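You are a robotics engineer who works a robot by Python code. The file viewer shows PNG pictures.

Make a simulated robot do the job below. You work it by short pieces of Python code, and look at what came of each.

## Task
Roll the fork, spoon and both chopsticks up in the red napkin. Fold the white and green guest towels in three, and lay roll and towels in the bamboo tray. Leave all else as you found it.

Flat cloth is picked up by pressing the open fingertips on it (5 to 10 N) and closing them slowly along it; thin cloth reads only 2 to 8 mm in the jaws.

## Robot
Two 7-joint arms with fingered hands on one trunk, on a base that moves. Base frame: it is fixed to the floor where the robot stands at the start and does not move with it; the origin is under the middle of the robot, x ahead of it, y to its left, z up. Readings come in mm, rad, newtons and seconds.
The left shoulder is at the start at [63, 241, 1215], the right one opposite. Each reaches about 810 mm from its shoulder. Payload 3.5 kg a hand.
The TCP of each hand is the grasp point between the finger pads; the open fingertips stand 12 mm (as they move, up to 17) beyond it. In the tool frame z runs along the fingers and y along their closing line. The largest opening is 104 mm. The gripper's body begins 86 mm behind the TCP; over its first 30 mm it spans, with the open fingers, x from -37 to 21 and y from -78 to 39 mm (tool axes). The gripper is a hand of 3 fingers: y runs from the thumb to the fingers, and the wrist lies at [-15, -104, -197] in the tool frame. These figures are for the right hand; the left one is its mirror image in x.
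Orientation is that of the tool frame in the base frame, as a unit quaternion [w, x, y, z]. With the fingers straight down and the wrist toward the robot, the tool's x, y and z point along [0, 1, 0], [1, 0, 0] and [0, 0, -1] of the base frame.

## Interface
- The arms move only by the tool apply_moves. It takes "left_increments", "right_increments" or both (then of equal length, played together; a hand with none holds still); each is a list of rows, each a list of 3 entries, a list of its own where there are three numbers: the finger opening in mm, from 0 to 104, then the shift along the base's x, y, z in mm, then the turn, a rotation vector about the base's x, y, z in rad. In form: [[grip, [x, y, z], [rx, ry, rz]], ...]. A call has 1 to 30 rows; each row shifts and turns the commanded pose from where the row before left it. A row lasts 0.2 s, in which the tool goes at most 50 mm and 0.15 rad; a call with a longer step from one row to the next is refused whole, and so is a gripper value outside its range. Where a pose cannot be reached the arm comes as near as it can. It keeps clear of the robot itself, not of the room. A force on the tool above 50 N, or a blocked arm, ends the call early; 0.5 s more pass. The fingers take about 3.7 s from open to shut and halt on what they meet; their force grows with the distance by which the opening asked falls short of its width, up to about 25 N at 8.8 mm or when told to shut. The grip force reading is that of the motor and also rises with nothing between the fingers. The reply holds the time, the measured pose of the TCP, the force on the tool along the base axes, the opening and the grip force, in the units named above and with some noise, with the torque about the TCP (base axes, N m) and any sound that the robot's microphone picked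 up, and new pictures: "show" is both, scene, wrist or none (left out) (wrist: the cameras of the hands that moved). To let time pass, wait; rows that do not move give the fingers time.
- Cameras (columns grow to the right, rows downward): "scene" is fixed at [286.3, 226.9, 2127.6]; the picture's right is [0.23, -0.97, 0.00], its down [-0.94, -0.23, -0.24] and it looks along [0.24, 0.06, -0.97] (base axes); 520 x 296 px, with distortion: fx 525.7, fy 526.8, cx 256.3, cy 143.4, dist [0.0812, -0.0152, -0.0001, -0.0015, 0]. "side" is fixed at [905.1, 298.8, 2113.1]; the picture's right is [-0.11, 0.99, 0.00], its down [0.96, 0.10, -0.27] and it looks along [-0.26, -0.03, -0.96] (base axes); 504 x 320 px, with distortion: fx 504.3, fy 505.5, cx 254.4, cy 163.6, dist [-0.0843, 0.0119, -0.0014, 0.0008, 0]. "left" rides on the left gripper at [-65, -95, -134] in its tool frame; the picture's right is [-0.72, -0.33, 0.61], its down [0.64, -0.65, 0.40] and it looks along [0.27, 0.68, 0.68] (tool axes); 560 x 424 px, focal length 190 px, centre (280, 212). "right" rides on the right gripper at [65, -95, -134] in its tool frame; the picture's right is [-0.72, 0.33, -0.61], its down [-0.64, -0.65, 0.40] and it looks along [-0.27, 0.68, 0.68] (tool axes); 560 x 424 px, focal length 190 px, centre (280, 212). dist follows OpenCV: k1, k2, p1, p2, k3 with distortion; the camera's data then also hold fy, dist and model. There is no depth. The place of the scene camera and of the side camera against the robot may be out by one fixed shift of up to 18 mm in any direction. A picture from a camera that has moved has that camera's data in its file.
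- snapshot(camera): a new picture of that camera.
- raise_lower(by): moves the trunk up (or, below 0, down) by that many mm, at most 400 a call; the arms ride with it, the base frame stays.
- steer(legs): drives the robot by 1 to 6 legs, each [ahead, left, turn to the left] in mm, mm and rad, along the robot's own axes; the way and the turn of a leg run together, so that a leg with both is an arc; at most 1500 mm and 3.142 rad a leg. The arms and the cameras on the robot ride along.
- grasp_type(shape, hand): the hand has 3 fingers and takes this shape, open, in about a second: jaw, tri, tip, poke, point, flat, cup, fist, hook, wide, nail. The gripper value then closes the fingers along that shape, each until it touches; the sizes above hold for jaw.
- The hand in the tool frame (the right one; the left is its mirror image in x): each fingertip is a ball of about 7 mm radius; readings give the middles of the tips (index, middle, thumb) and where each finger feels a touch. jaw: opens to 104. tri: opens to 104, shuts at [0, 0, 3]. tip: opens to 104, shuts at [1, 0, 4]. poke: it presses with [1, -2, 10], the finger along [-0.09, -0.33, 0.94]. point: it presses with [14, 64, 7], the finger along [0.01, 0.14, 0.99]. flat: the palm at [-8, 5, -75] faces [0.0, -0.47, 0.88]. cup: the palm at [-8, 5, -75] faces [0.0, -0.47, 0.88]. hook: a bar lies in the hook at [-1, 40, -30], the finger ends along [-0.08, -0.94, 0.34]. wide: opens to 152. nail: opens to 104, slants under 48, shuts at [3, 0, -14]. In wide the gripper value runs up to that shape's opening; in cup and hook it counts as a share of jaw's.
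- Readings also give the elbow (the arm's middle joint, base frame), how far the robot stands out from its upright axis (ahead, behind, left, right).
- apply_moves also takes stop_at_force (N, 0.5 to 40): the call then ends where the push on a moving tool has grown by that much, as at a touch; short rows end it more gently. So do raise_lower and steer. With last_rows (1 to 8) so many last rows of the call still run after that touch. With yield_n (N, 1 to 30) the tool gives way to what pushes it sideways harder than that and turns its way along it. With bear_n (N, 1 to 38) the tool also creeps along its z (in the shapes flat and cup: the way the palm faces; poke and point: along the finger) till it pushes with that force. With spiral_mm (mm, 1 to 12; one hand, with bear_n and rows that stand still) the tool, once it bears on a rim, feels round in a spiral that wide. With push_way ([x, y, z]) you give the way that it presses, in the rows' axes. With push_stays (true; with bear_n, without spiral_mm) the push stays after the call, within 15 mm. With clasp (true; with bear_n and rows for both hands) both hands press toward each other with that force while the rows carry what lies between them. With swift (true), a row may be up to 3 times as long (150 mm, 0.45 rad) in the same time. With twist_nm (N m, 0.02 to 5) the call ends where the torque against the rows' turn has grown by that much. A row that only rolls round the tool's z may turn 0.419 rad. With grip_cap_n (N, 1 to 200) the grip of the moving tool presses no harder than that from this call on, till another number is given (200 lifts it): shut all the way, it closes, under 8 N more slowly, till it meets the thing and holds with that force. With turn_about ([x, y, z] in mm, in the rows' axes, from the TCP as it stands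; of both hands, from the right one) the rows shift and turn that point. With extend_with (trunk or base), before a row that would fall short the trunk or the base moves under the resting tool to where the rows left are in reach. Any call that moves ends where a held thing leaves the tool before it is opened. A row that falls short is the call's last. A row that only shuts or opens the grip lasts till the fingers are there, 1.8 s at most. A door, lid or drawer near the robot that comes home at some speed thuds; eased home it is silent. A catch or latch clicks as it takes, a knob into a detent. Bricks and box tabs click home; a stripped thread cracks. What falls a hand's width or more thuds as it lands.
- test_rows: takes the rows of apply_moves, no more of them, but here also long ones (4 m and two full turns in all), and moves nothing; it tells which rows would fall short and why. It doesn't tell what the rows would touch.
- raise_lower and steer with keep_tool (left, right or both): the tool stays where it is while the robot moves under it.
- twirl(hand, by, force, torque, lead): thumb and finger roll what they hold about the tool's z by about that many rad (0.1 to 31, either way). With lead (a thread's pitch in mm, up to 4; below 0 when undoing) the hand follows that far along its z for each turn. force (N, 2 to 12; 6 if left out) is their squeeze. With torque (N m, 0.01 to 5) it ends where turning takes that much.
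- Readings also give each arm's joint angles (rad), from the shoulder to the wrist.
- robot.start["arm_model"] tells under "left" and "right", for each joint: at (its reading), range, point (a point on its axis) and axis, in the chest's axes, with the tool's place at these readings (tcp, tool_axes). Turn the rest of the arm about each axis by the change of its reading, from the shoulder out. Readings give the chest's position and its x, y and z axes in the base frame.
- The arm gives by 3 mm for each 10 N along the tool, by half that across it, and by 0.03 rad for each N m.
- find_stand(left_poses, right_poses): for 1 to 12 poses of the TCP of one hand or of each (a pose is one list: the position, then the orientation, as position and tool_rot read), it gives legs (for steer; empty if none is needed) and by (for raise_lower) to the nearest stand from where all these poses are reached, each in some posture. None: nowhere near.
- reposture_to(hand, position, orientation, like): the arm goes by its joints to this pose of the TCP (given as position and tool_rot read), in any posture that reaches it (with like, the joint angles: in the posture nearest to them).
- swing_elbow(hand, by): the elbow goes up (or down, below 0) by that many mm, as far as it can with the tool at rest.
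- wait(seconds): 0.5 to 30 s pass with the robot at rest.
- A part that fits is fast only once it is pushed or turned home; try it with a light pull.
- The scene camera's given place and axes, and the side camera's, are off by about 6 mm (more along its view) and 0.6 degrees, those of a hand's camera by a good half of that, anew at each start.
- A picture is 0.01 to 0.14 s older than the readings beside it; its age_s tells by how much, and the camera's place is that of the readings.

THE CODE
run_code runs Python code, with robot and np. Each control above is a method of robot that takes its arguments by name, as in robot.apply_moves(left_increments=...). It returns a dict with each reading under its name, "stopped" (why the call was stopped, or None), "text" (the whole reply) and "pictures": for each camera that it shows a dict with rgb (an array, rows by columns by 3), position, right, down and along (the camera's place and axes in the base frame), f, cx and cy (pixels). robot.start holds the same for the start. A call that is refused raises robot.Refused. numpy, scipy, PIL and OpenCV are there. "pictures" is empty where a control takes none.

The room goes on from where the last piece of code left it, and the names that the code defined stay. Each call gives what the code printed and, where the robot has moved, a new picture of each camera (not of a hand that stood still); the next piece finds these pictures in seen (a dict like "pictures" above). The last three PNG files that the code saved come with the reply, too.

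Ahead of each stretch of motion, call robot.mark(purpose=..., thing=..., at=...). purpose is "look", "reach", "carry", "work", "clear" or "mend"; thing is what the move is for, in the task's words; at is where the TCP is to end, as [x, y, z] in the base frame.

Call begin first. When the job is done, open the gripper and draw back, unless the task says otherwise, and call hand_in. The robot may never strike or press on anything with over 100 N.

Request:
begin()

```text
The code runs in /workdir/runs/start0.
time: 0.0
left_position: [235.4, 550.4, 1002.0]
left_tool_rot: [0.001, 0.706, 0.708, 0.001]
left_wrist_force: [0.0, 0.0, 0.0]
left_wrist_torque: [0.0, 0.0, 0.0]
left_finger_gap: 103.5
left_grip_force: 0.1
left_shape: jaw
left_fingertips: [[-5.6, 58.2, 2.2], [10.1, 59.0, 4.0], [0.0, -58.9, 2.4]]
left_joint angles: [-0.62, 0.684, 1.351, 2.128, 1.395, -1.56, -0.312]
left_elbow: [-78.0, 453.0, 1051.0]
right_position: [543.1, -66.3, 953.2]
right_tool_rot: [-0.001, 0.707, 0.707, 0.001]
right_wrist_force: [0.0, 0.0, 0.0]
right_wrist_torque: [0.0, 0.0, 0.0]
right_finger_gap: 103.5
right_grip_force: 0.0
right_shape: jaw
right_fingertips: [[6.3, 57.8, 2.6], [-11.1, 59.7, 3.9], [0.5, -59.4, 2.4]]
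right_joint angles: [0.853, 0.133, -0.695, 1.765, 0.162, -1.745, 0.719]
right_elbow: [281.0, -262.0, 1006.0]
trunk travel left (down, up): [-311.0, 443.0]
robot x, y, heading: [2.0, -0.5, -0.002]
stands out: [620.0, 240.0, 610.0, 320.0]
chest position: [42.7, 0.0, 1217.1]
chest axes: [[0.9929, 0.0, -0.1186], [0.0, 1.0, 0.0], [0.1186, 0.0, 0.9929]]
at 0 s; pictures: scene, right, left, side
```

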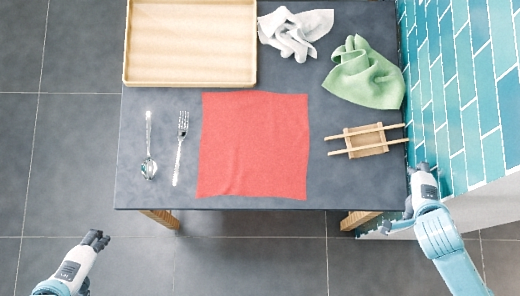

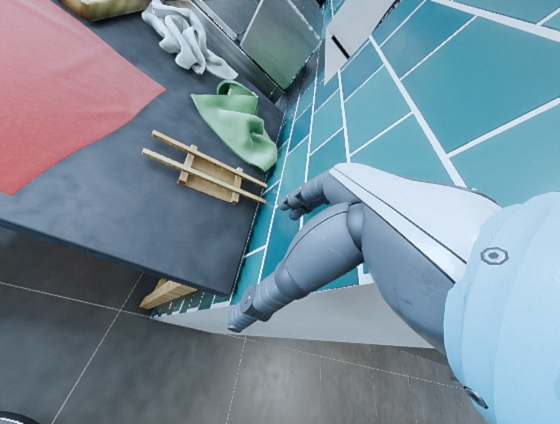

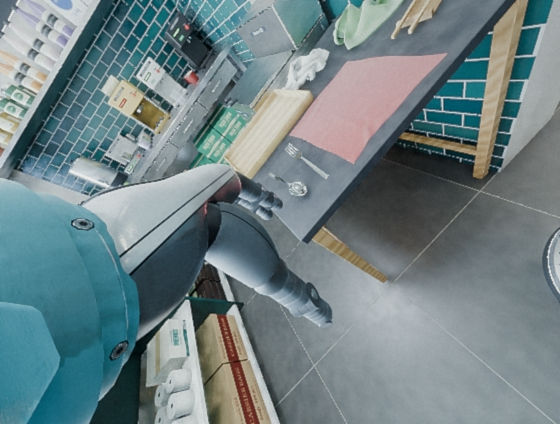

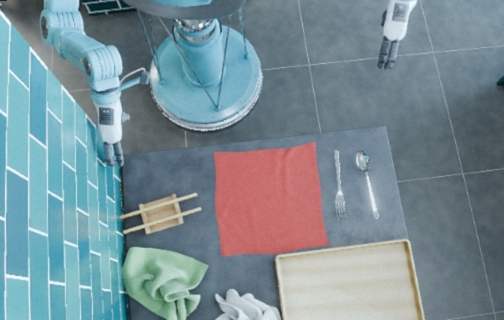

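```python
import numpy as np, cv2, json
from PIL import Image
s=robot.start
print(s.keys())
for k,v in s['pictures'].items():
    print(k,{a:b for a,b in v.items() if a!='rgb'}, v['rgb'].shape)
print(s['arm_model'])
def save(name,rgb,box=None,k=3):
    if box is not None:
        x0,y0,x1,y1=box; rgb=rgb[y0:y1,x0:x1]
    Image.fromarray(cv2.resize(rgb,None,fx=k,fy=k,interpolation=cv2.INTER_CUBIC)).save(name)
save('a.png',s['pictures']['scene']['rgb'],(100,0,440,240),4)
save('b.png',s['pictures']['side']['rgb'],(100,110,440,320),4)
save('c.png',s['pictures']['right']['rgb'],(0,0,360,330),3)
```

```text
dict_keys(['stopped', 'text', 'time', 'left_position', 'left_tool_rot', 'left_wrist_force', 'left_wrist_torque', 'left_finger_gap', 'left_grip_force', 'left_shape', 'left_fingertips', 'left_joint angles', 'left_elbow', 'right_position', 'right_tool_rot', 'right_wrist_force', 'right_wrist_torque', 'right_finger_gap', 'right_grip_force', 'right_shape', 'right_fingertips', 'right_joint angles', 'right_elbow', 'trunk travel left (down, up)', 'robot x, y, heading', 'stands out', 'chest position', 'chest axes', 'pictures', 'arm_model'])
scene {'position': array([ 286.3,  226.9, 2127.6]), 'right': array([ 0.2334, -0.9724,  0.    ]), 'down': array([-0.9431, -0.2264, -0.2435]), 'along': array([ 0.2368,  0.0568, -0.9699]), 'f': 525.7, 'cx': 256.3, 'cy': 143.4, 'fy': 526.8, 'dist': array([ 0.0812, -0.0152, -0.0001, -0.0015,  0.    ]), 'model': 'radial', 'age_s': 0.107} (296, 520, 3)
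right {'position': array([ 448. ,   -1.2, 1086.9]), 'right': array([ 0.3258, -0.7204,  0.6123]), 'down': array([-0.6535, -0.6396, -0.4047]), 'along': array([ 0.6832, -0.2683, -0.6792]), 'f': 190.1, 'cx': 280.0, 'cy': 212.0, 'age_s': 0.127} (424, 560, 3)
left {'position': array([ 140.2,  485.7, 1135.3]), 'right': array([-0.3249, -0.7196, -0.6137]), 'down': array([-0.6526,  0.6403, -0.4052]), 'along': array([ 0.6845,  0.2689, -0.6776]), 'f': 190.1, 'cx': 280.0, 'cy': 212.0, 'age_s': 0.114} (424, 560, 3)
side {'position': array([ 905.1,  298.8, 2113.1]), 'right': array([-0.1089,  0.994 ,  0.    ]), 'down': array([ 0.9584,  0.105 , -0.2655]), 'along': array([-0.2639, -0.0289, -0.9641]), 'f': 504.3, 'cx': 254.4, 'cy': 163.6, 'fy': 505.5, 'dist': array([-0.0843,  0.0119, -0.0014,  0.0008,  0.    ]), 'model': 'radial', 'age_s': 0.118} (320, 504, 3)
{'left': {'at': [-0.62046, 0.68417, 1.35176, 2.12825, 1.39539, -1.56067, -0.31172], 'range': [[-1.15192, 2.96706], [-0.40143, 2.56563], [-2.56563, 2.56563], [0.03491, 2.51327], [-2.86234, 2.86234], [-2.00713, 2.00713], [-3.00197, 3.00197]], 'point': [[20.0, 173.5, 0.0], [20.0, 240.5, 0.0], [-20.8, 297.7, -57.0], [-100.5, 452.9, -179.4], [-41.6, 507.2, -130.9], [89.5, 565.4, -7.4], [127.7, 565.5, -47.1]], 'axis': [[0.0, -1.0, 0.0], [0.8137, 0.0, -0.5814], [0.4505, -0.6321, 0.6305], [0.7143, -0.1684, -0.6792], [-0.6928, -0.3076, -0.6523], [0.2222, -0.9515, 0.2127], [-0.693, -0.0007, 0.7209]], 'slides': [False, False, False, False, False, False, False], 'tcp': [216.8, 550.4, -190.8], 'tool_axes': [[-0.0011, 1.0, -0.0001], [0.9928, 0.0011, 0.1196], [0.1196, 0.0001, -0.9928]]}, 'right': {'at': [0.85312, 0.13177, -0.69464, 1.764, 0.16144, -1.74533, 0.71942], 'range': [[-1.15192, 2.96706], [-0.40143, 2.56563], [-2.56563, 2.56563], [0.03491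, 2.51327], [-2.86234, 2.86234], [-2.00713, 2.00713], [-3.00197, 3.00197]], 'point': [[20.0, -173.5, 0.0], [20.0, -240.5, 0.0], [87.6, -252.4, -59.0], [261.6, -261.9, -181.6], [322.7, -204.4, -140.2], [401.2, -81.7, -19.2], [439.3, -81.7, -58.9]], 'axis': [[0.0, -1.0, 0.0], [-0.6576, 0.0, -0.7534], [0.7468, -0.1314, -0.6519], [0.3449, -0.7616, 0.5487], [0.4146, 0.6481, 0.6388], [0.4758, -0.7528, 0.4548], [0.6919, 0.0011, -0.722]], 'slides': [False, False, False, False, False, False, False], 'tcp': [528.2, -66.3, -202.7], 'tool_axes': [[-0.0001, 1.0, 0.0015], [0.993, -0.0001, 0.1181], [0.1181, 0.0015, -0.993]]}}
at 0 s; pictures: a.png, b.png, c.png
```

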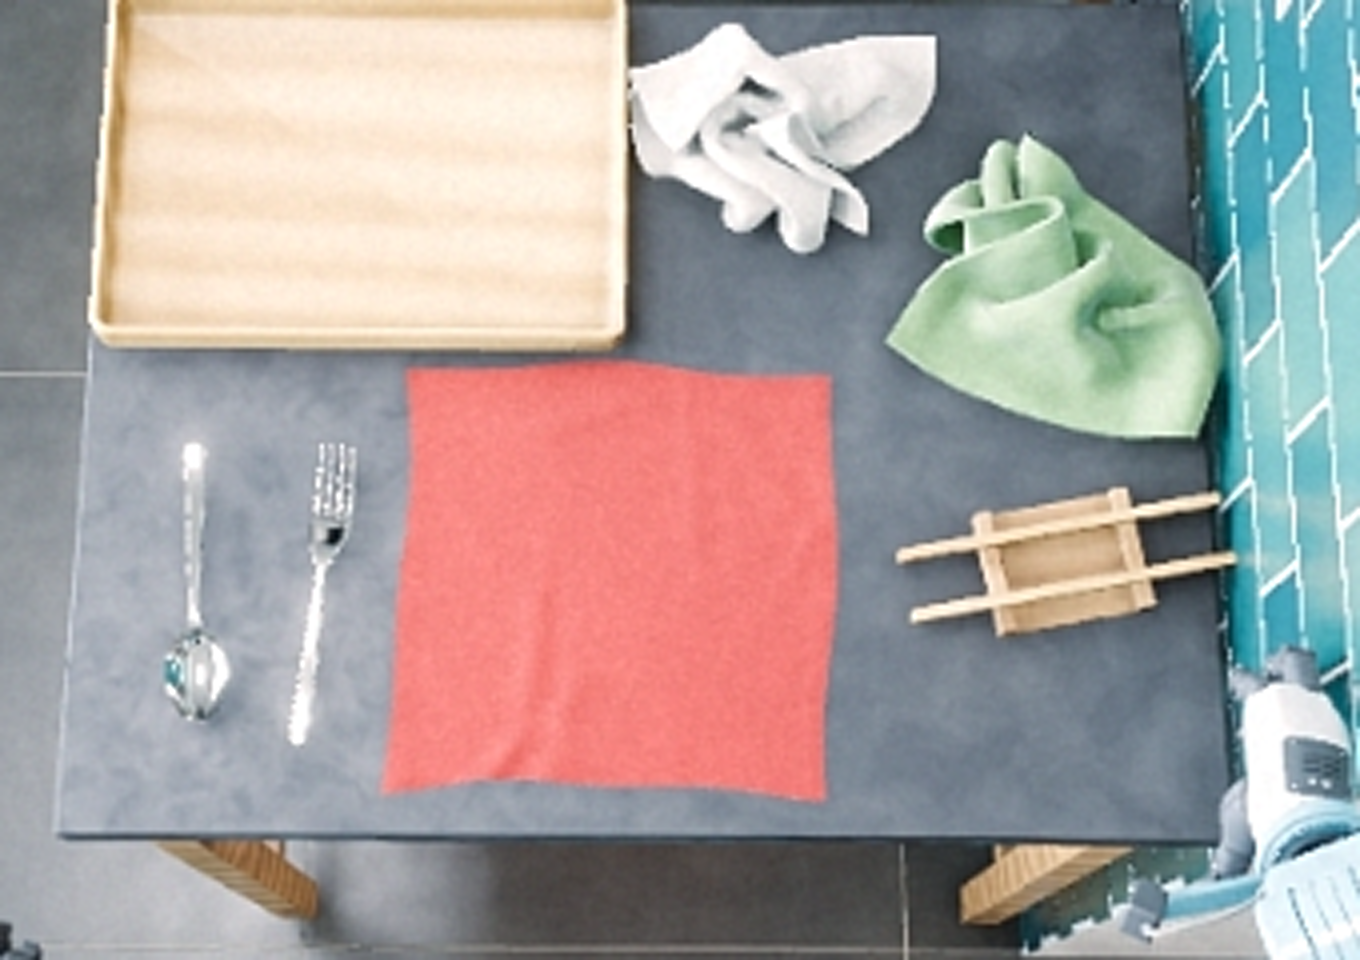

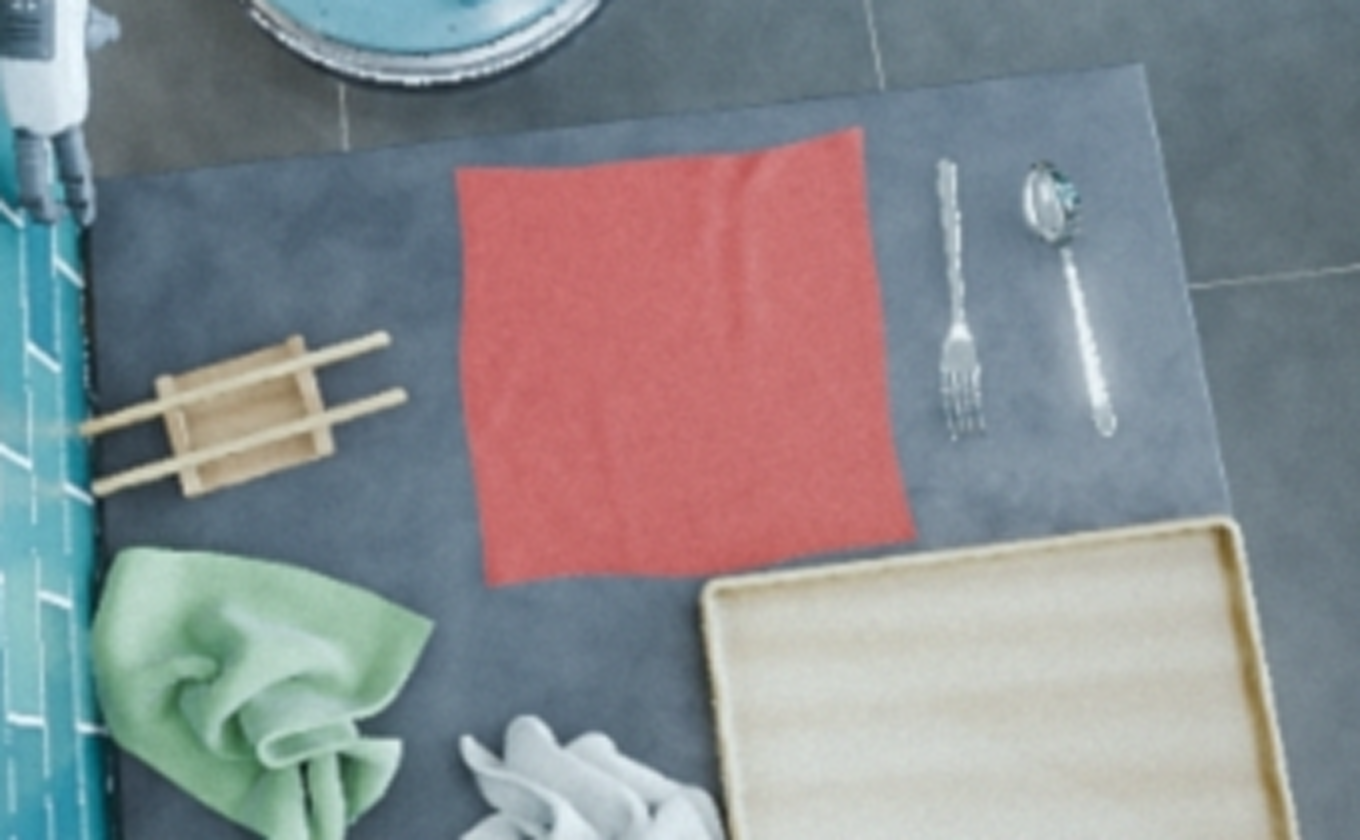

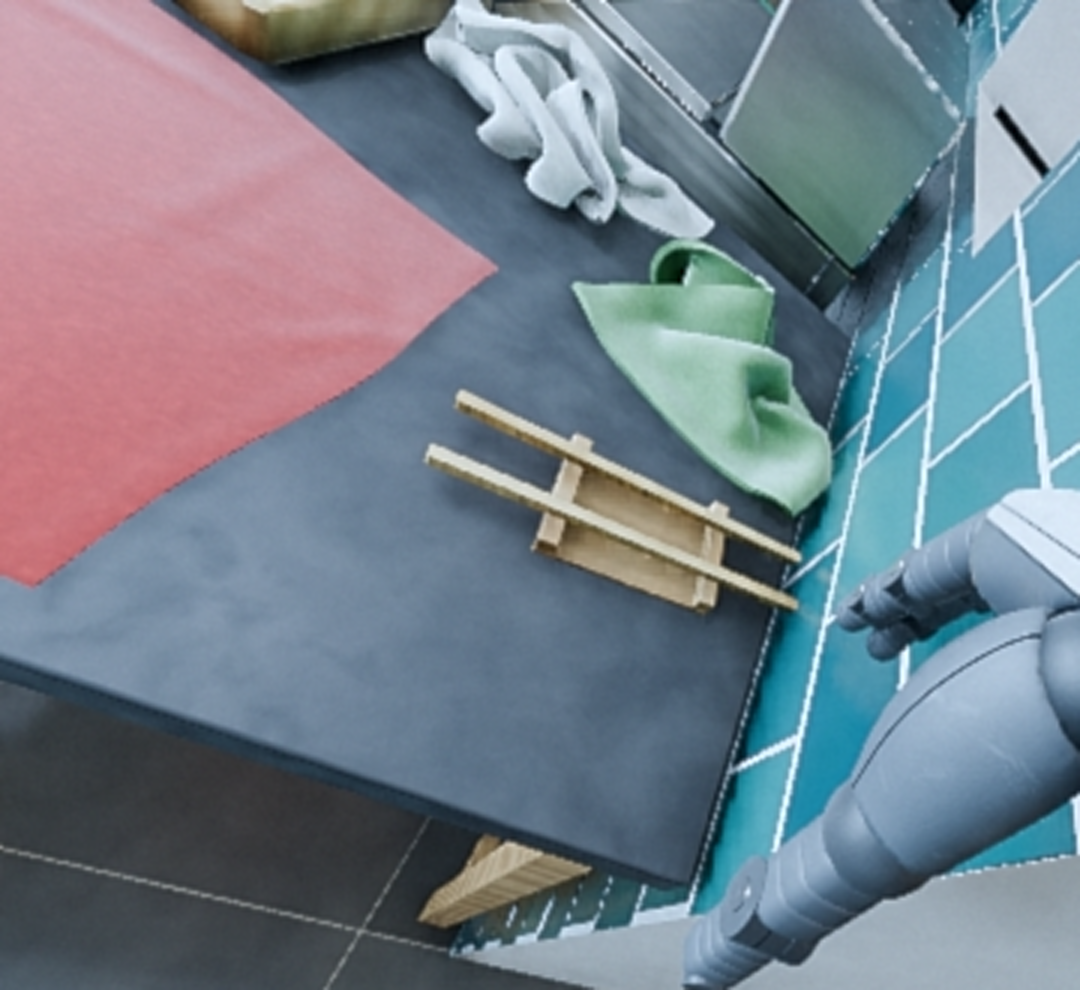

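```python
def ray(c,u,v):
    f=c['f'];fy=c.get('fy',f)
    K=np.array([[f,0,c['cx']],[0,fy,c['cy']],[0,0,1.]])
    d=c.get('dist',None)
    if d is not None:
        x,y=cv2.undistortPoints(np.array([[[u,v]]],float),K,np.array(d,float))[0,0]
    else: x,y=(u-c['cx'])/f,(v-c['cy'])/fy
    r=np.array(c['along'])+x*np.array(c['right'])+y*np.array(c['down'])
    return np.array(c['position'],float), r/np.linalg.norm(r)
def onz(c,u,v,z):
    p,r=ray(c,u,v); return p+r*(z-p[2])/r[2]
def proj(c,P):
    P=np.asarray(P,float); d=P-np.array(c['position'])
    X=d@np.array(c['right']);Y=d@np.array(c['down']);Z=d@np.array(c['along'])
    x=X/Z;y=Y/Z
    dd=c.get('dist',None)
    if dd is not None:
        k1,k2,p1,p2,k3=dd; r2=x*x+y*y; g=1+k1*r2+k2*r2*r2+k3*r2**3
        x,y=x*g+2*p1*x*y+p2*(r2+2*x*x), y*g+p1*(r2+2*y*y)+2*p2*x*y
    u=c['f']*x+c['cx'];v=c.get('fy',c['f'])*y+c['cy']
    u=np.where(Z>1,u,-1e4)
    return np.stack([u,v],-1)
def tri(obs):
    A=np.zeros((3,3));b=np.zeros(3);R=[]
    for c,u,v in obs:
        p,r=ray(c,u,v);M=np.eye(3)-np.outer(r,r);A+=M;b+=M@p;R.append((p,M))
    X=np.linalg.solve(A,b)
    return X,[round(float(np.linalg.norm(M@(X-p))),1) for p,M in R]
P0=s['pictures'];S=P0['scene'];D=P0['side'];Rr=P0['right'];Ll=P0['left']
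def a(x,y):return (S,100+(x+.5)/4-.5,(y+.5)/4-.5)
def b(x,y):return (D,100+(x+.5)/4-.5,110+(y+.5)/4-.5)
def c(x,y):return (Rr,(x+.5)/3-.5,(y+.5)/3-.5)
np.set_printoptions(precision=1,suppress=True)
pts={'napNR':[a(826,801),b(456,168),c(36,586)],'napFR':[a(832,376),b(487,587),c(498,268)],
'napNL':[a(384,795),b(862,126),(Ll,354,164)],'napFL':[a(407,368),b(916,540),(Ll,289,134)],
'tabNL':[a(57,833),b(1143,63),(Ll,303,240)],
'ch1L':[a(897,556),b(406,396),c(458,398)],'ch2L':[a(911,616),b(389,338),c(428,453)],
'ch1R':[a(1219,498),b(94,489),c(799,557)],'ch2R':[a(1236,558),b(81,430),c(797,604)],
'gcorner':[a(887,343),b(433,622),c(572,285)],'gcorner2':[a(1198,437),b(125,549),c(795,515)],
'wc':[a(868,235),b(462,737),c(600,222)],
'trayNR':[a(622,335),b(705,585)],'trayNL':[a(95,330),b(1235,520)]}
for k,o in pts.items():
    print(k,tri(o),tri(o[:2]))
```

```text
napNR (array([507.4, 149.3, 785.4]), [8.6, 13.5, 10.1]) (array([506.7, 141.3, 740.3]), [2.7, 2.7])
napFR (array([789.2, 206.3, 790.2]), [10.4, 12.5, 9.4]) (array([796.4, 200. , 742.8]), [2.5, 2.5])
napNL (array([448.5, 418.1, 782.2]), [12.2, 9.5, 7.8]) (array([442.7, 426.5, 737.2]), [3.2, 3.2])
napFL (array([730. , 475.5, 790.4]), [13.8, 10.0, 8.5]) (array([733.4, 486.8, 741.9]), [4.3, 4.3])
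tabNL (array([379. , 614.9, 772.8]), [13.4, 7.2, 8.5]) (array([369.9, 628.7, 731.6]), [4.0, 4.0])
ch1L (array([673.5, 138.5, 802.7]), [10.2, 11.5, 8.5]) (array([676.1, 130.6, 759. ]), [2.9, 2.9])
ch2L (array([636.2, 121.8, 800.9]), [9.6, 11.2, 8.7]) (array([637.7, 113.5, 759.6]), [2.7, 2.7])
ch1R (array([761.4, -58.7, 802.3]), [10.5, 7.4, 6.4]) (array([763.8, -69.7, 765.5]), [2.6, 2.6])
ch2R (array([724.3, -75.9, 800.8]), [10.4, 6.3, 6.3]) (array([725.4, -86.7, 765.1]), [1.5, 1.5])
gcorner (array([816.9, 175.1, 800. ]), [10.3, 11.6, 8.5]) (array([824.3, 168.2, 754.9]), [2.7, 2.7])
gcorner2 (array([798.4, -36.6, 799.5]), [9.1, 5.5, 4.9]) (array([801.5, -45.1, 767.1]), [0.8, 0.8])
wc (array([885.7, 204.1, 808.7]), [10.4, 12.6, 9.7]) (array([896.2, 197.5, 761.8]), [2.9, 2.9])
trayNR (array([781.5, 345.6, 770.9]), [3.3, 3.3]) (array([781.5, 345.6, 770.9]), [3.3, 3.3])
trayNL (array([701.2, 695.6, 767.1]), [3.5, 3.5]) (array([701.2, 695.6, 767.1]), [3.5, 3.5])
at 0 s; pictures: none, as the robot has not moved
```

```python
save('a.png',Ll['rgb'],(210,0,530,280),4)
save('b.png',S['rgb'],None,3)
save('c.png',D['rgb'],None,3)
```

```text
at 0 s; pictures: a.png, b.png, c.png
```

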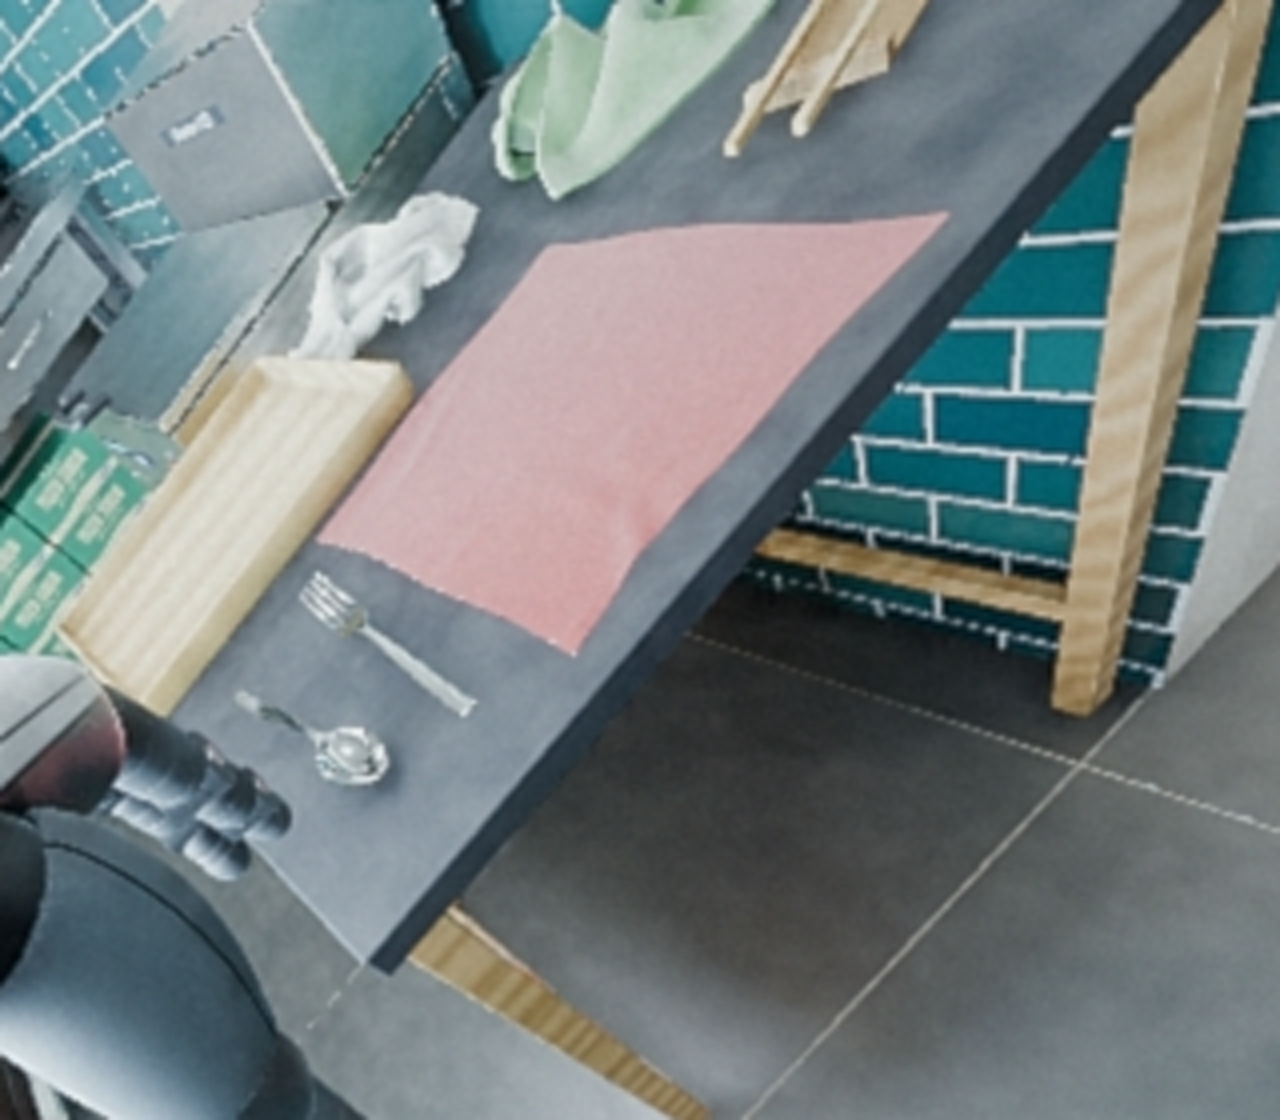

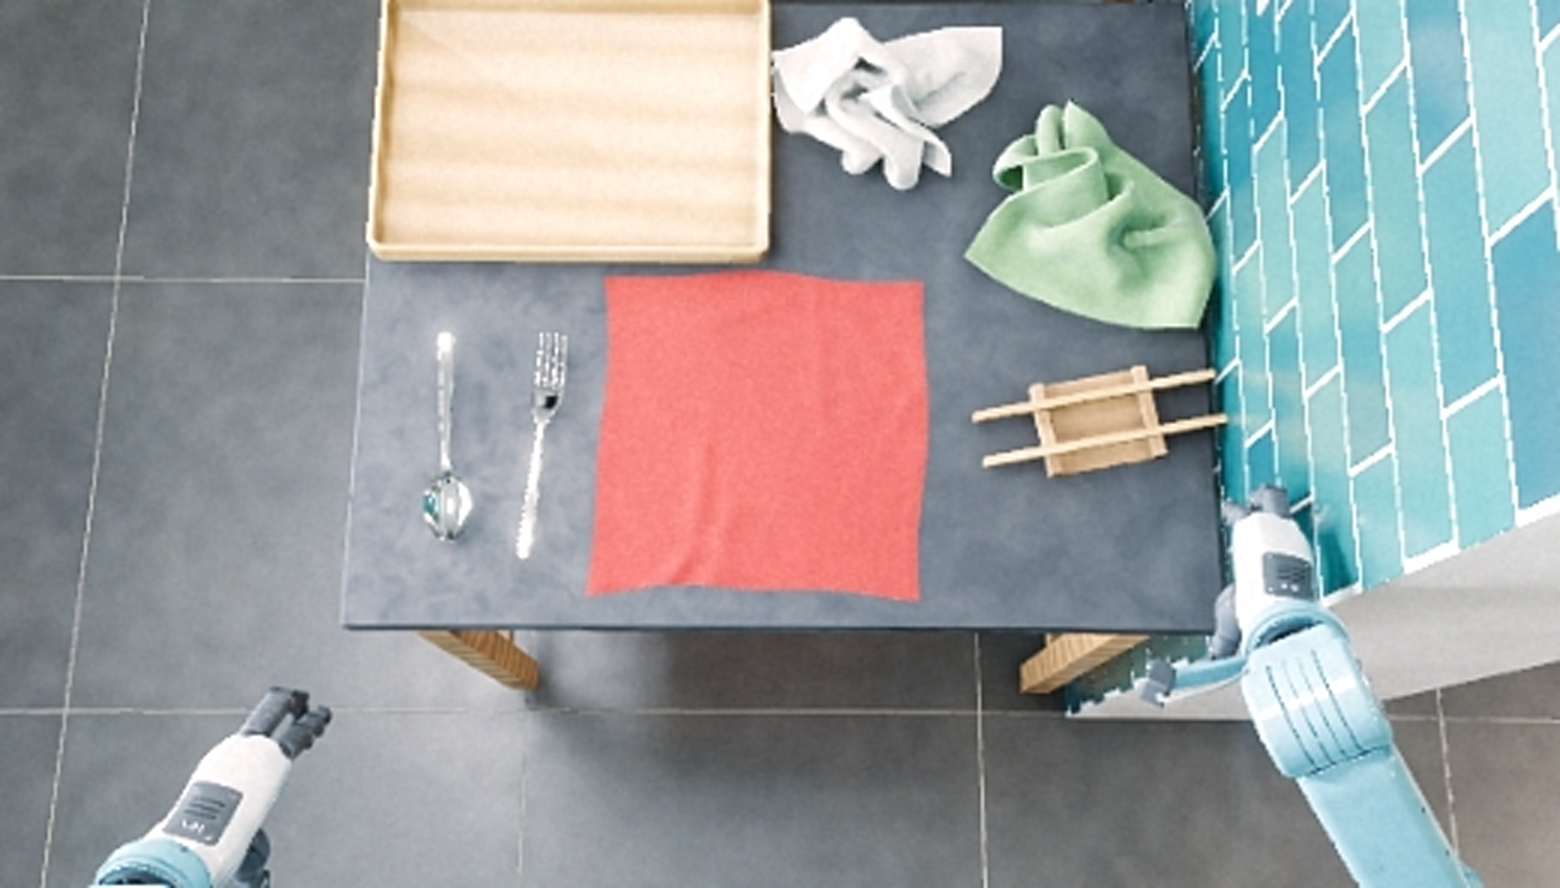

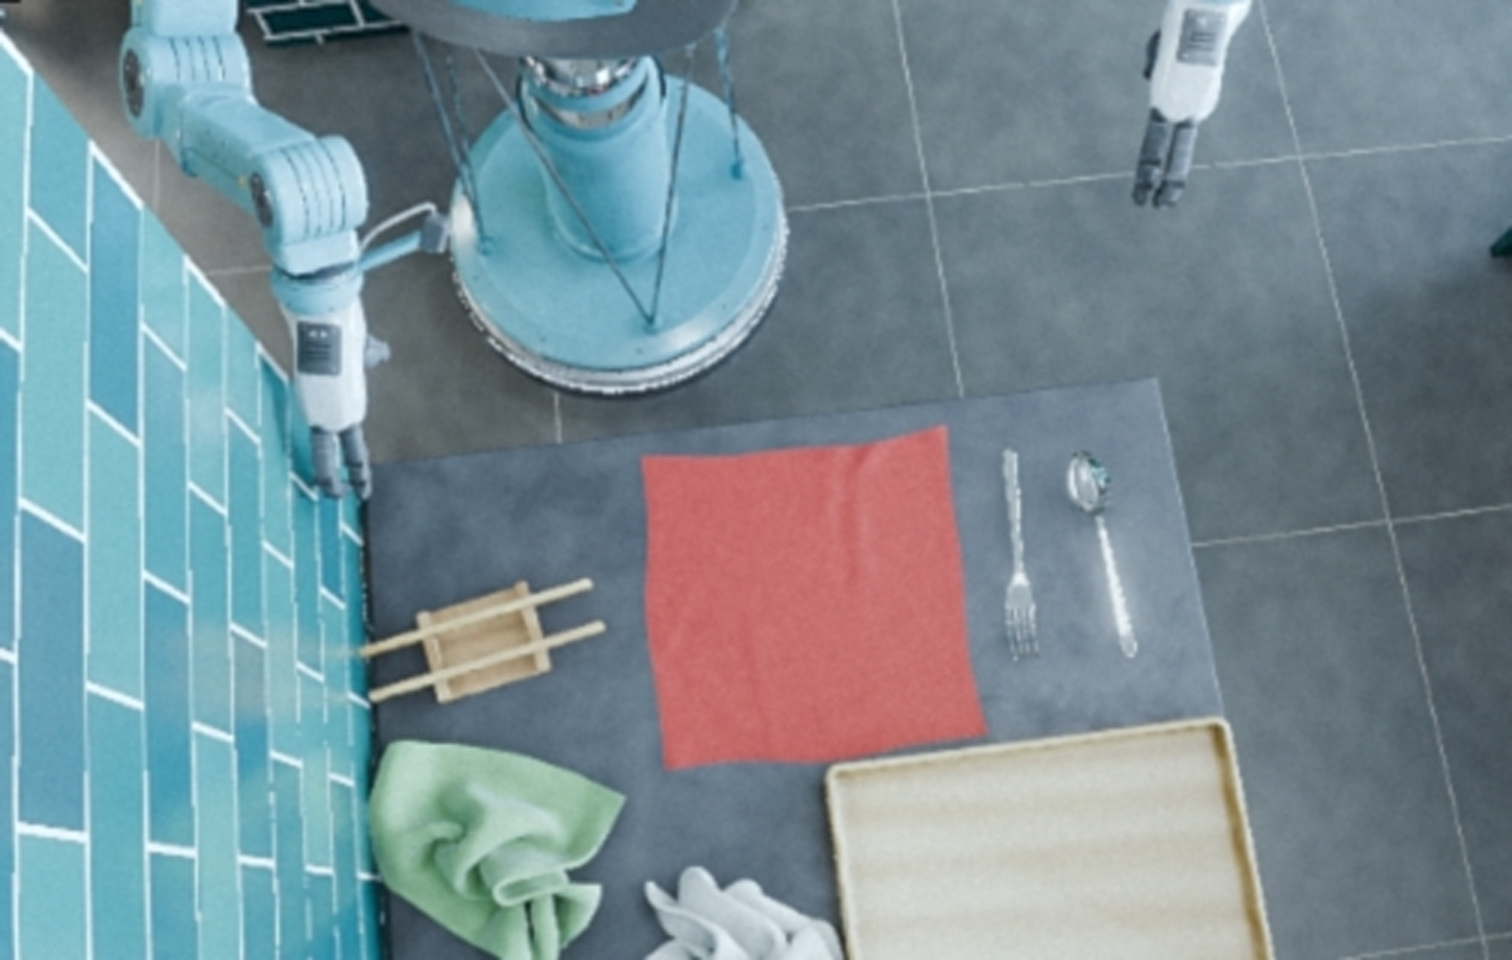

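```python
from scipy.optimize import least_squares
from scipy.spatial.transform import Rotation as Rot
def l(x,y):return (Ll,210+(x+.5)/4-.5,(y+.5)/4-.5)
def b3(x,y):return (D,(x+.5)/3-.5,(y+.5)/3-.5)
def a3(x,y):return (S,(x+.5)/3-.5,(y+.5)/3-.5)
for k,v in P0.items(): v['name']=k
OBS={'napNR':[a(826,801),b(456,168),c(36,586),l(951,212)],'napFR':[a(832,376),b(487,587),c(498,268),l(547,245)],
'napNL':[a(384,795),b(862,126),l(575,657)],'napFL':[a(407,368),b(916,540),l(316,542)],
'tabNL':[a(57,831),b(1143,63),l(367,962)],
'ch1L':[a(897,556),b(406,396),c(458,398),l(731,152)],'ch2L':[a(911,616),b(389,338),c(428,453),l(799,130)],
'ch1R':[a(1219,498),b(94,489),c(799,557)],'ch2R':[a(1236,558),b(81,430),c(797,604)],
'gcorner':[a(887,343),b(433,622),c(572,285),l(555,199)],'gcorner2':[a(1198,437),b(125,549),c(795,515)],
'wc':[a(868,235),b(462,737),c(600,222)],
'forkend':[a(297,744),b(946,160),l(470,709)],'spoonend':[a(194,443),b(1107,437),l(240,695)],
'floor1':[a3(981,713),b3(556,253)][:1]+[l(1082,765)],
'trayNR':[a(622,335),b(705,585),l(397,365)],'trayNL':[a(95,330),b(1235,520)]}
FLAT=['napNR','napFR','napNL','napFL','tabNL']
def corr(cam,x):
    # x: 3 shift (camera axes), 3 rot (camera axes)
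    B=np.stack([cam['right'],cam['down'],cam['along']],1)
    B2=B@Rot.from_rotvec(x[3:]).as_matrix()
    o=dict(cam);o['position']=np.array(cam['position'])+B@x[:3]
    o['right'],o['down'],o['along']=B2.T
    return o
names=['scene','side','right','left']
def bundle(OBS,known={},ztab=None):
    keys=list(OBS)
    X0=np.array([tri(OBS[k])[0] if k not in known else known[k] for k in keys])
    def res(x):
        C={n:x[6*i:6*i+6] for i,n in enumerate(names)};sh=x[24:27];zt=x[27];X=x[28:].reshape(-1,3)
        r=[]
        for n in names:
            if n in('scene','side'): r+=list(C[n][:3]/np.array([4,4,8]))+list(C[n][3:]/0.007)
            else: r+=list(C[n][:3]/2.2)+list(C[n][3:]/0.004)
        r+=list(sh/8)
        if ztab is not None: r.append((zt-ztab)/0.5)
        for k,P in zip(keys,X):
            for cam,u,v in OBS[k]:
                cc=corr(cam,C[cam['name']])
                if cam['name'] in('scene','side'): cc['position']=cc['position']+sh
                r+=list((proj(cc,P)-[u,v])/0.6)
            if k in FLAT: r.append((P[2]-zt-(2 if 'nap' in k else 0))/1.)
            if k.startswith('floor'): r.append(P[2]/2)
            if k in known: r+=list((P-known[k])/1.5)
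        return np.array(r)
    o=least_squares(res,np.r_[np.zeros(27),780,X0.ravel()],loss='soft_l1',x_scale='jac')
    x=o.x
    print('cost',o.cost,'zt',x[27],'shift',x[24:27])
    CC={n:x[6*i:6*i+6] for i,n in enumerate(names)}
    for n in names: print(n,CC[n][:3],np.degrees(CC[n][3:]).round(2).tolist())
    return CC,x[24:27],x[27],dict(zip(keys,x[28:].reshape(-1,3)))
CC,SH,ZT,PT=bundle(OBS)
for k in PT: print(k,PT[k])
def fix(cam,name):
    cc=corr(cam,CC[name]);cc['name']=name
    if name in('scene','side'): cc['position']=cc['position']+SH
    return cc
print(np.degrees(np.arctan2(*(onz(fix(S,'scene'),*a(1200,838)[1:],ZT)-PT['tabNL'])[:2][::-1])))
```

```text
cost 14.945885777578333 zt 801.4155177277129 shift [-7.6 -1.5 -4.7]
scene [ 2.  -0.   9.6] [0.48, 0.02, -0.07]
side [ 1.6 -2.4  0.3] [0.66, 0.11, -0.29]
right [0.6 1.6 0.6] [-0.12, 0.15, 0.03]
left [-3.6  0.1  0.2] [-0.15, -0.01, -0.07]
napNR [500.7 147.3 803.5]
napFR [776.2 203.8 803.5]
napNL [439.2 418.2 803.2]
napFL [715.6 476.1 803.4]
tabNL [370.7 607.8 801.4]
ch1L [661.9 136.5 818.7]
ch2L [625.4 120.3 818.4]
ch1R [746.4 -54.1 820.7]
ch2R [709.7 -70.2 821.5]
gcorner [803.7 173.5 812. ]
gcorner2 [783.  -34.3 816.6]
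wc [871.5 202.2 820.1]
forkend [457.6 477.2 806.9]
spoonend [634.  596.  804.1]
floor1 [509.5  -8.6  -0.1]
trayNR [762.  342.2 832.5]
trayNL [684.5 674.3 829.1]
-76.74256349706661
at 0 s; pictures: none, as the robot has not moved
```

```python
TH=np.radians(13.3)
EU=np.array([np.cos(TH),np.sin(TH),0]);EV=np.array([-np.sin(TH),np.cos(TH),0]);EZ=np.array([0,0,1.])
def W(u,v,z): return u*EU+v*EV+z*EZ
def T(P): P=np.asarray(P,float); return np.array([P@EU,P@EV,P[2]])
def ortho(cam,z,box=(450,1120,-300,560),k=1.5,grid=50,marks=[]):
    u0,u1,v0,v1=box
    us=u1-(np.arange(int((u1-u0)*k))+.5)/k; vs=v1-(np.arange(int((v1-v0)*k))+.5)/k
    U,V=np.meshgrid(us,vs,indexing='ij')
    P=U[...,None]*EU+V[...,None]*EV+z*EZ
    q=proj(cam,P).astype(np.float32)
    im=cv2.remap(cam['rgb'],q[...,0],q[...,1],cv2.INTER_CUBIC).copy()
    ov=im.copy()
    if grid:
        for u in range(int(np.ceil(u0/grid))*grid,int(u1)+1,grid):
            y=int((u1-u)*k);cv2.line(ov,(0,y),(im.shape[1],y),(255,255,0),1)
        for v in range(int(np.ceil(v0/grid))*grid,int(v1)+1,grid):
            x=int((v1-v)*k);cv2.line(ov,(x,0),(x,im.shape[0]),(255,255,0),1)
        im=cv2.addWeighted(im,.7,ov,.3,0)
        for u in range(int(np.ceil(u0/grid))*grid,int(u1)+1,grid):
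            cv2.putText(im,str(u),(2,int((u1-u)*k)-2),0,.45,(255,255,0),1,cv2.LINE_AA)
        for v in range(int(np.ceil(v0/grid))*grid,int(v1)+1,grid):
            cv2.putText(im,str(v),(int((v1-v)*k)+2,12),0,.45,(255,255,0),1,cv2.LINE_AA)
    for (u,v) in marks: cv2.drawMarker(im,(int((v1-v)*k),int((u1-u)*k)),(0,0,255),cv2.MARKER_CROSS,14,1)
    return im
def sv(n,im): Image.fromarray(im).save(n)
sv('a.png',ortho(fix(S,'scene'),802));sv('b.png',ortho(fix(D,'side'),802))
for k in PT: print(k,T(PT[k]))
print(T(s['left_position']),T(s['right_position']),T(s['right_elbow']))
```

```text
napNR [521.2  28.2 803.5]
napFR [802.2  19.8 803.5]
napNL [523.6 306.  803.2]
napFL [805.9 298.7 803.4]
tabNL [500.5 506.2 801.4]
ch1L [675.6 -19.5 818.7]
ch2L [636.3 -26.8 818.4]
ch1R [ 714.  -224.4  820.7]
ch2R [ 674.5 -231.5  821.5]
gcorner [822. -16. 812.]
gcorner2 [ 754.1 -213.5  816.6]
wc [894.6  -3.7 820.1]
forkend [555.1 359.1 806.9]
spoonend [754.1 434.2 804.1]
floor1 [ 493.8 -125.5   -0.1]
trayNR [820.2 157.7 832.5]
trayNL [821.3 498.7 829.1]
[ 355.7  481.5 1002. ] [ 513.3 -189.5  953.2] [ 213.2 -319.6 1006. ]
at 0 s; pictures: a.png, b.png
```

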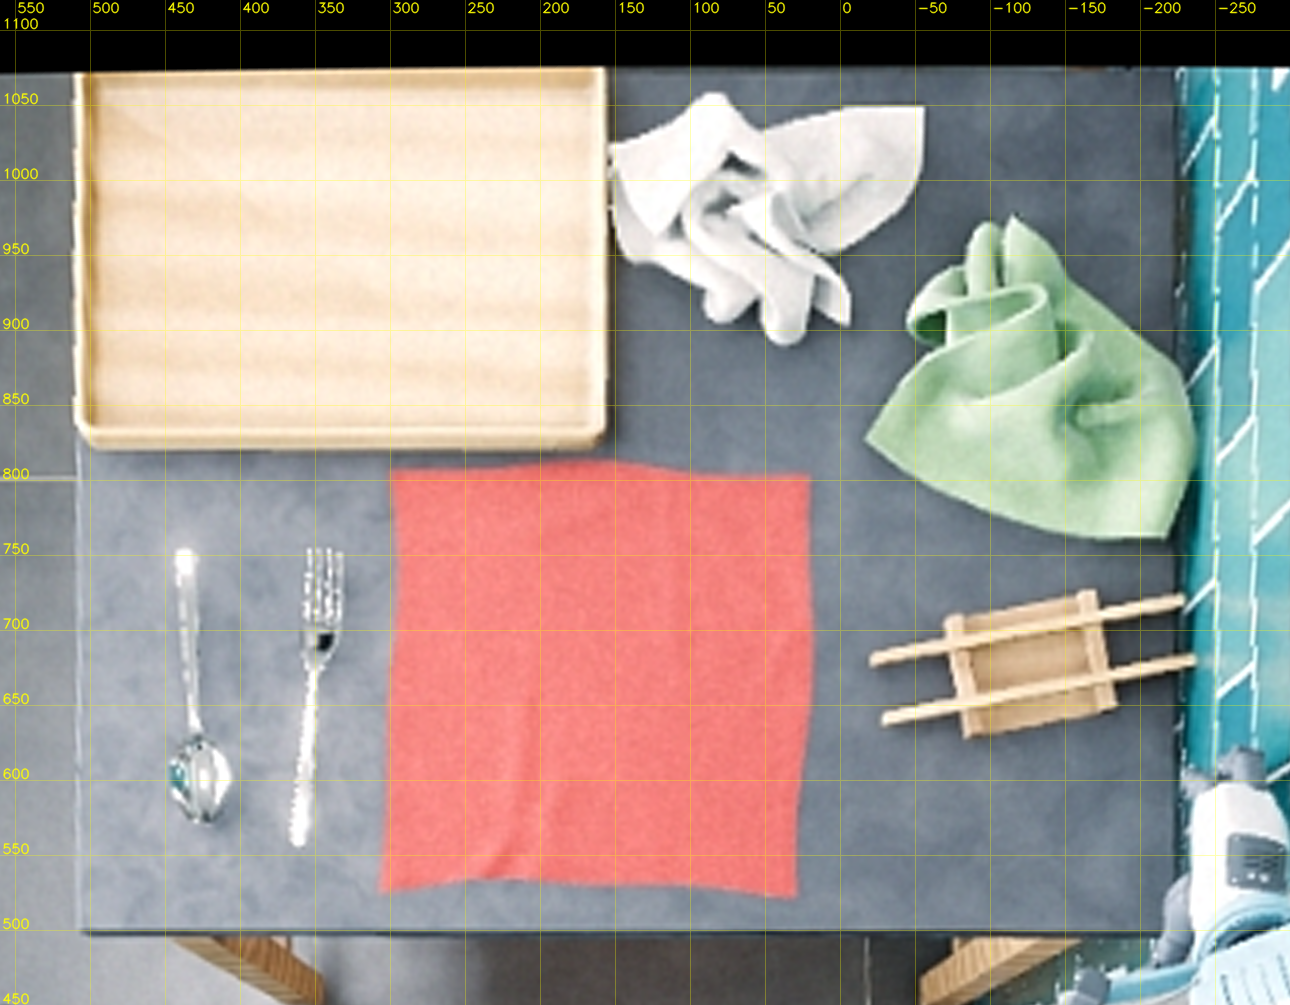

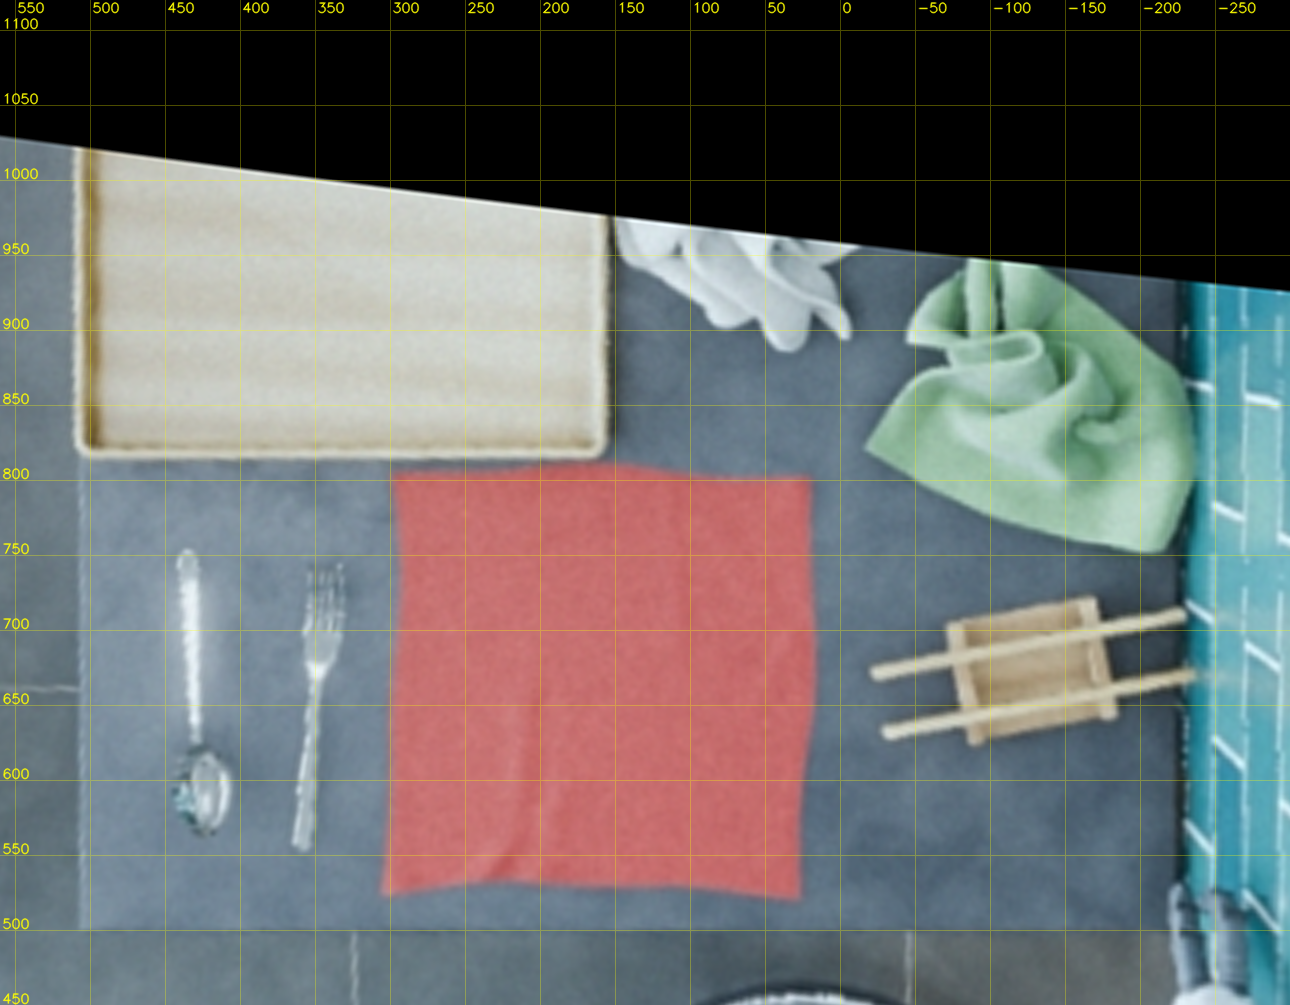

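```python
import time
Sf=fix(S,'scene');Df=fix(D,'side');Rf=fix(Rr,'right');Lf=fix(Ll,'left')
print('wall corner floor',T(onz(Sf,*a3(1067,715)[1:],0)),T(onz(Lf,*l(1160,688)[1:],0)),T(onz(Rf,*c(452,953)[1:],0)))
print('wall end far',T(onz(Sf,*a3(1250,720)[1:],0)))
print('leg L',T(onz(Sf,*a3(535,692)[1:],0)),'leg R',T(onz(Sf,*a3(1022,692)[1:],0)))
print('behind',T(onz(Df,*b3(265,42)[1:],0)),T(onz(Df,*b3(410,28)[1:],0)))
for z in (500,600,700,800,900):
    print(z,'ring',onz(Df,*b3(375,0)[1:],z),onz(Df,*b3(570,56)[1:],z),onz(Df,*b3(738,0)[1:],z))
print('base',onz(Df,*b3(620,392)[1:],40),onz(Df,*b3(790,235)[1:],40),onz(Df,*b3(653,322)[1:],100))
# average several stills for cleaner pictures
def still(name,n=4):
    ims=[];
    for i in range(n):
        r=robot.snapshot(camera=name); c_=r['pictures'][name]; ims.append(c_['rgb'].astype(float))
    c_=dict(c_);c_['rgb']=np.mean(ims,0).astype(np.uint8);return fix(c_,name)
t=time.time();S1=still('scene');D1=still('side');print(time.time()-t)
sv('a.png',np.hstack([ortho(S1,808,(530,780,310,470),4,10*5),ortho(D1,808,(530,780,310,470),4,50)]))
sv('b.png',np.vstack([ortho(Rf,817,(610,740,-250,0),4,50),ortho(S1,817,(610,740,-250,0),4,50)]))
```

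```text
wall corner floor [ 491.5 -239.1    0. ] [ 490.5 -240.1    0. ] [ 488.7 -231.9    0. ]
wall end far [ 487.6 -477.4    0. ]
leg L [518.1 463.    0. ] leg R [ 520.8 -181.2    0. ]
behind [-503.6 -547.4    0. ] [-498.4 -311.7    0. ]
500 ring [-138.2 -299.2  500. ] [-84.9 -45.6 500. ] [-186.1  148.   500. ]
600 ring [ -74. -262.  600.] [-24.  -24.2 600. ] [-118.9  157.4  600. ]
700 ring [  -9.8 -224.9  700. ] [ 36.9  -2.8 700. ] [-51.7 166.7 700. ]
800 ring [  54.5 -187.7  800. ] [ 97.8  18.6 800. ] [ 15.5 176.1 800. ]
900 ring [ 118.7 -150.5  900. ] [158.7  40.  900. ] [ 82.7 185.5 900. ]
base [177.3  12.8  40. ] [-98.6 230.9  40. ] [ 87.8  53.1 100. ]
1.956477165222168
at 0 s; pictures: a.png, b.png
```

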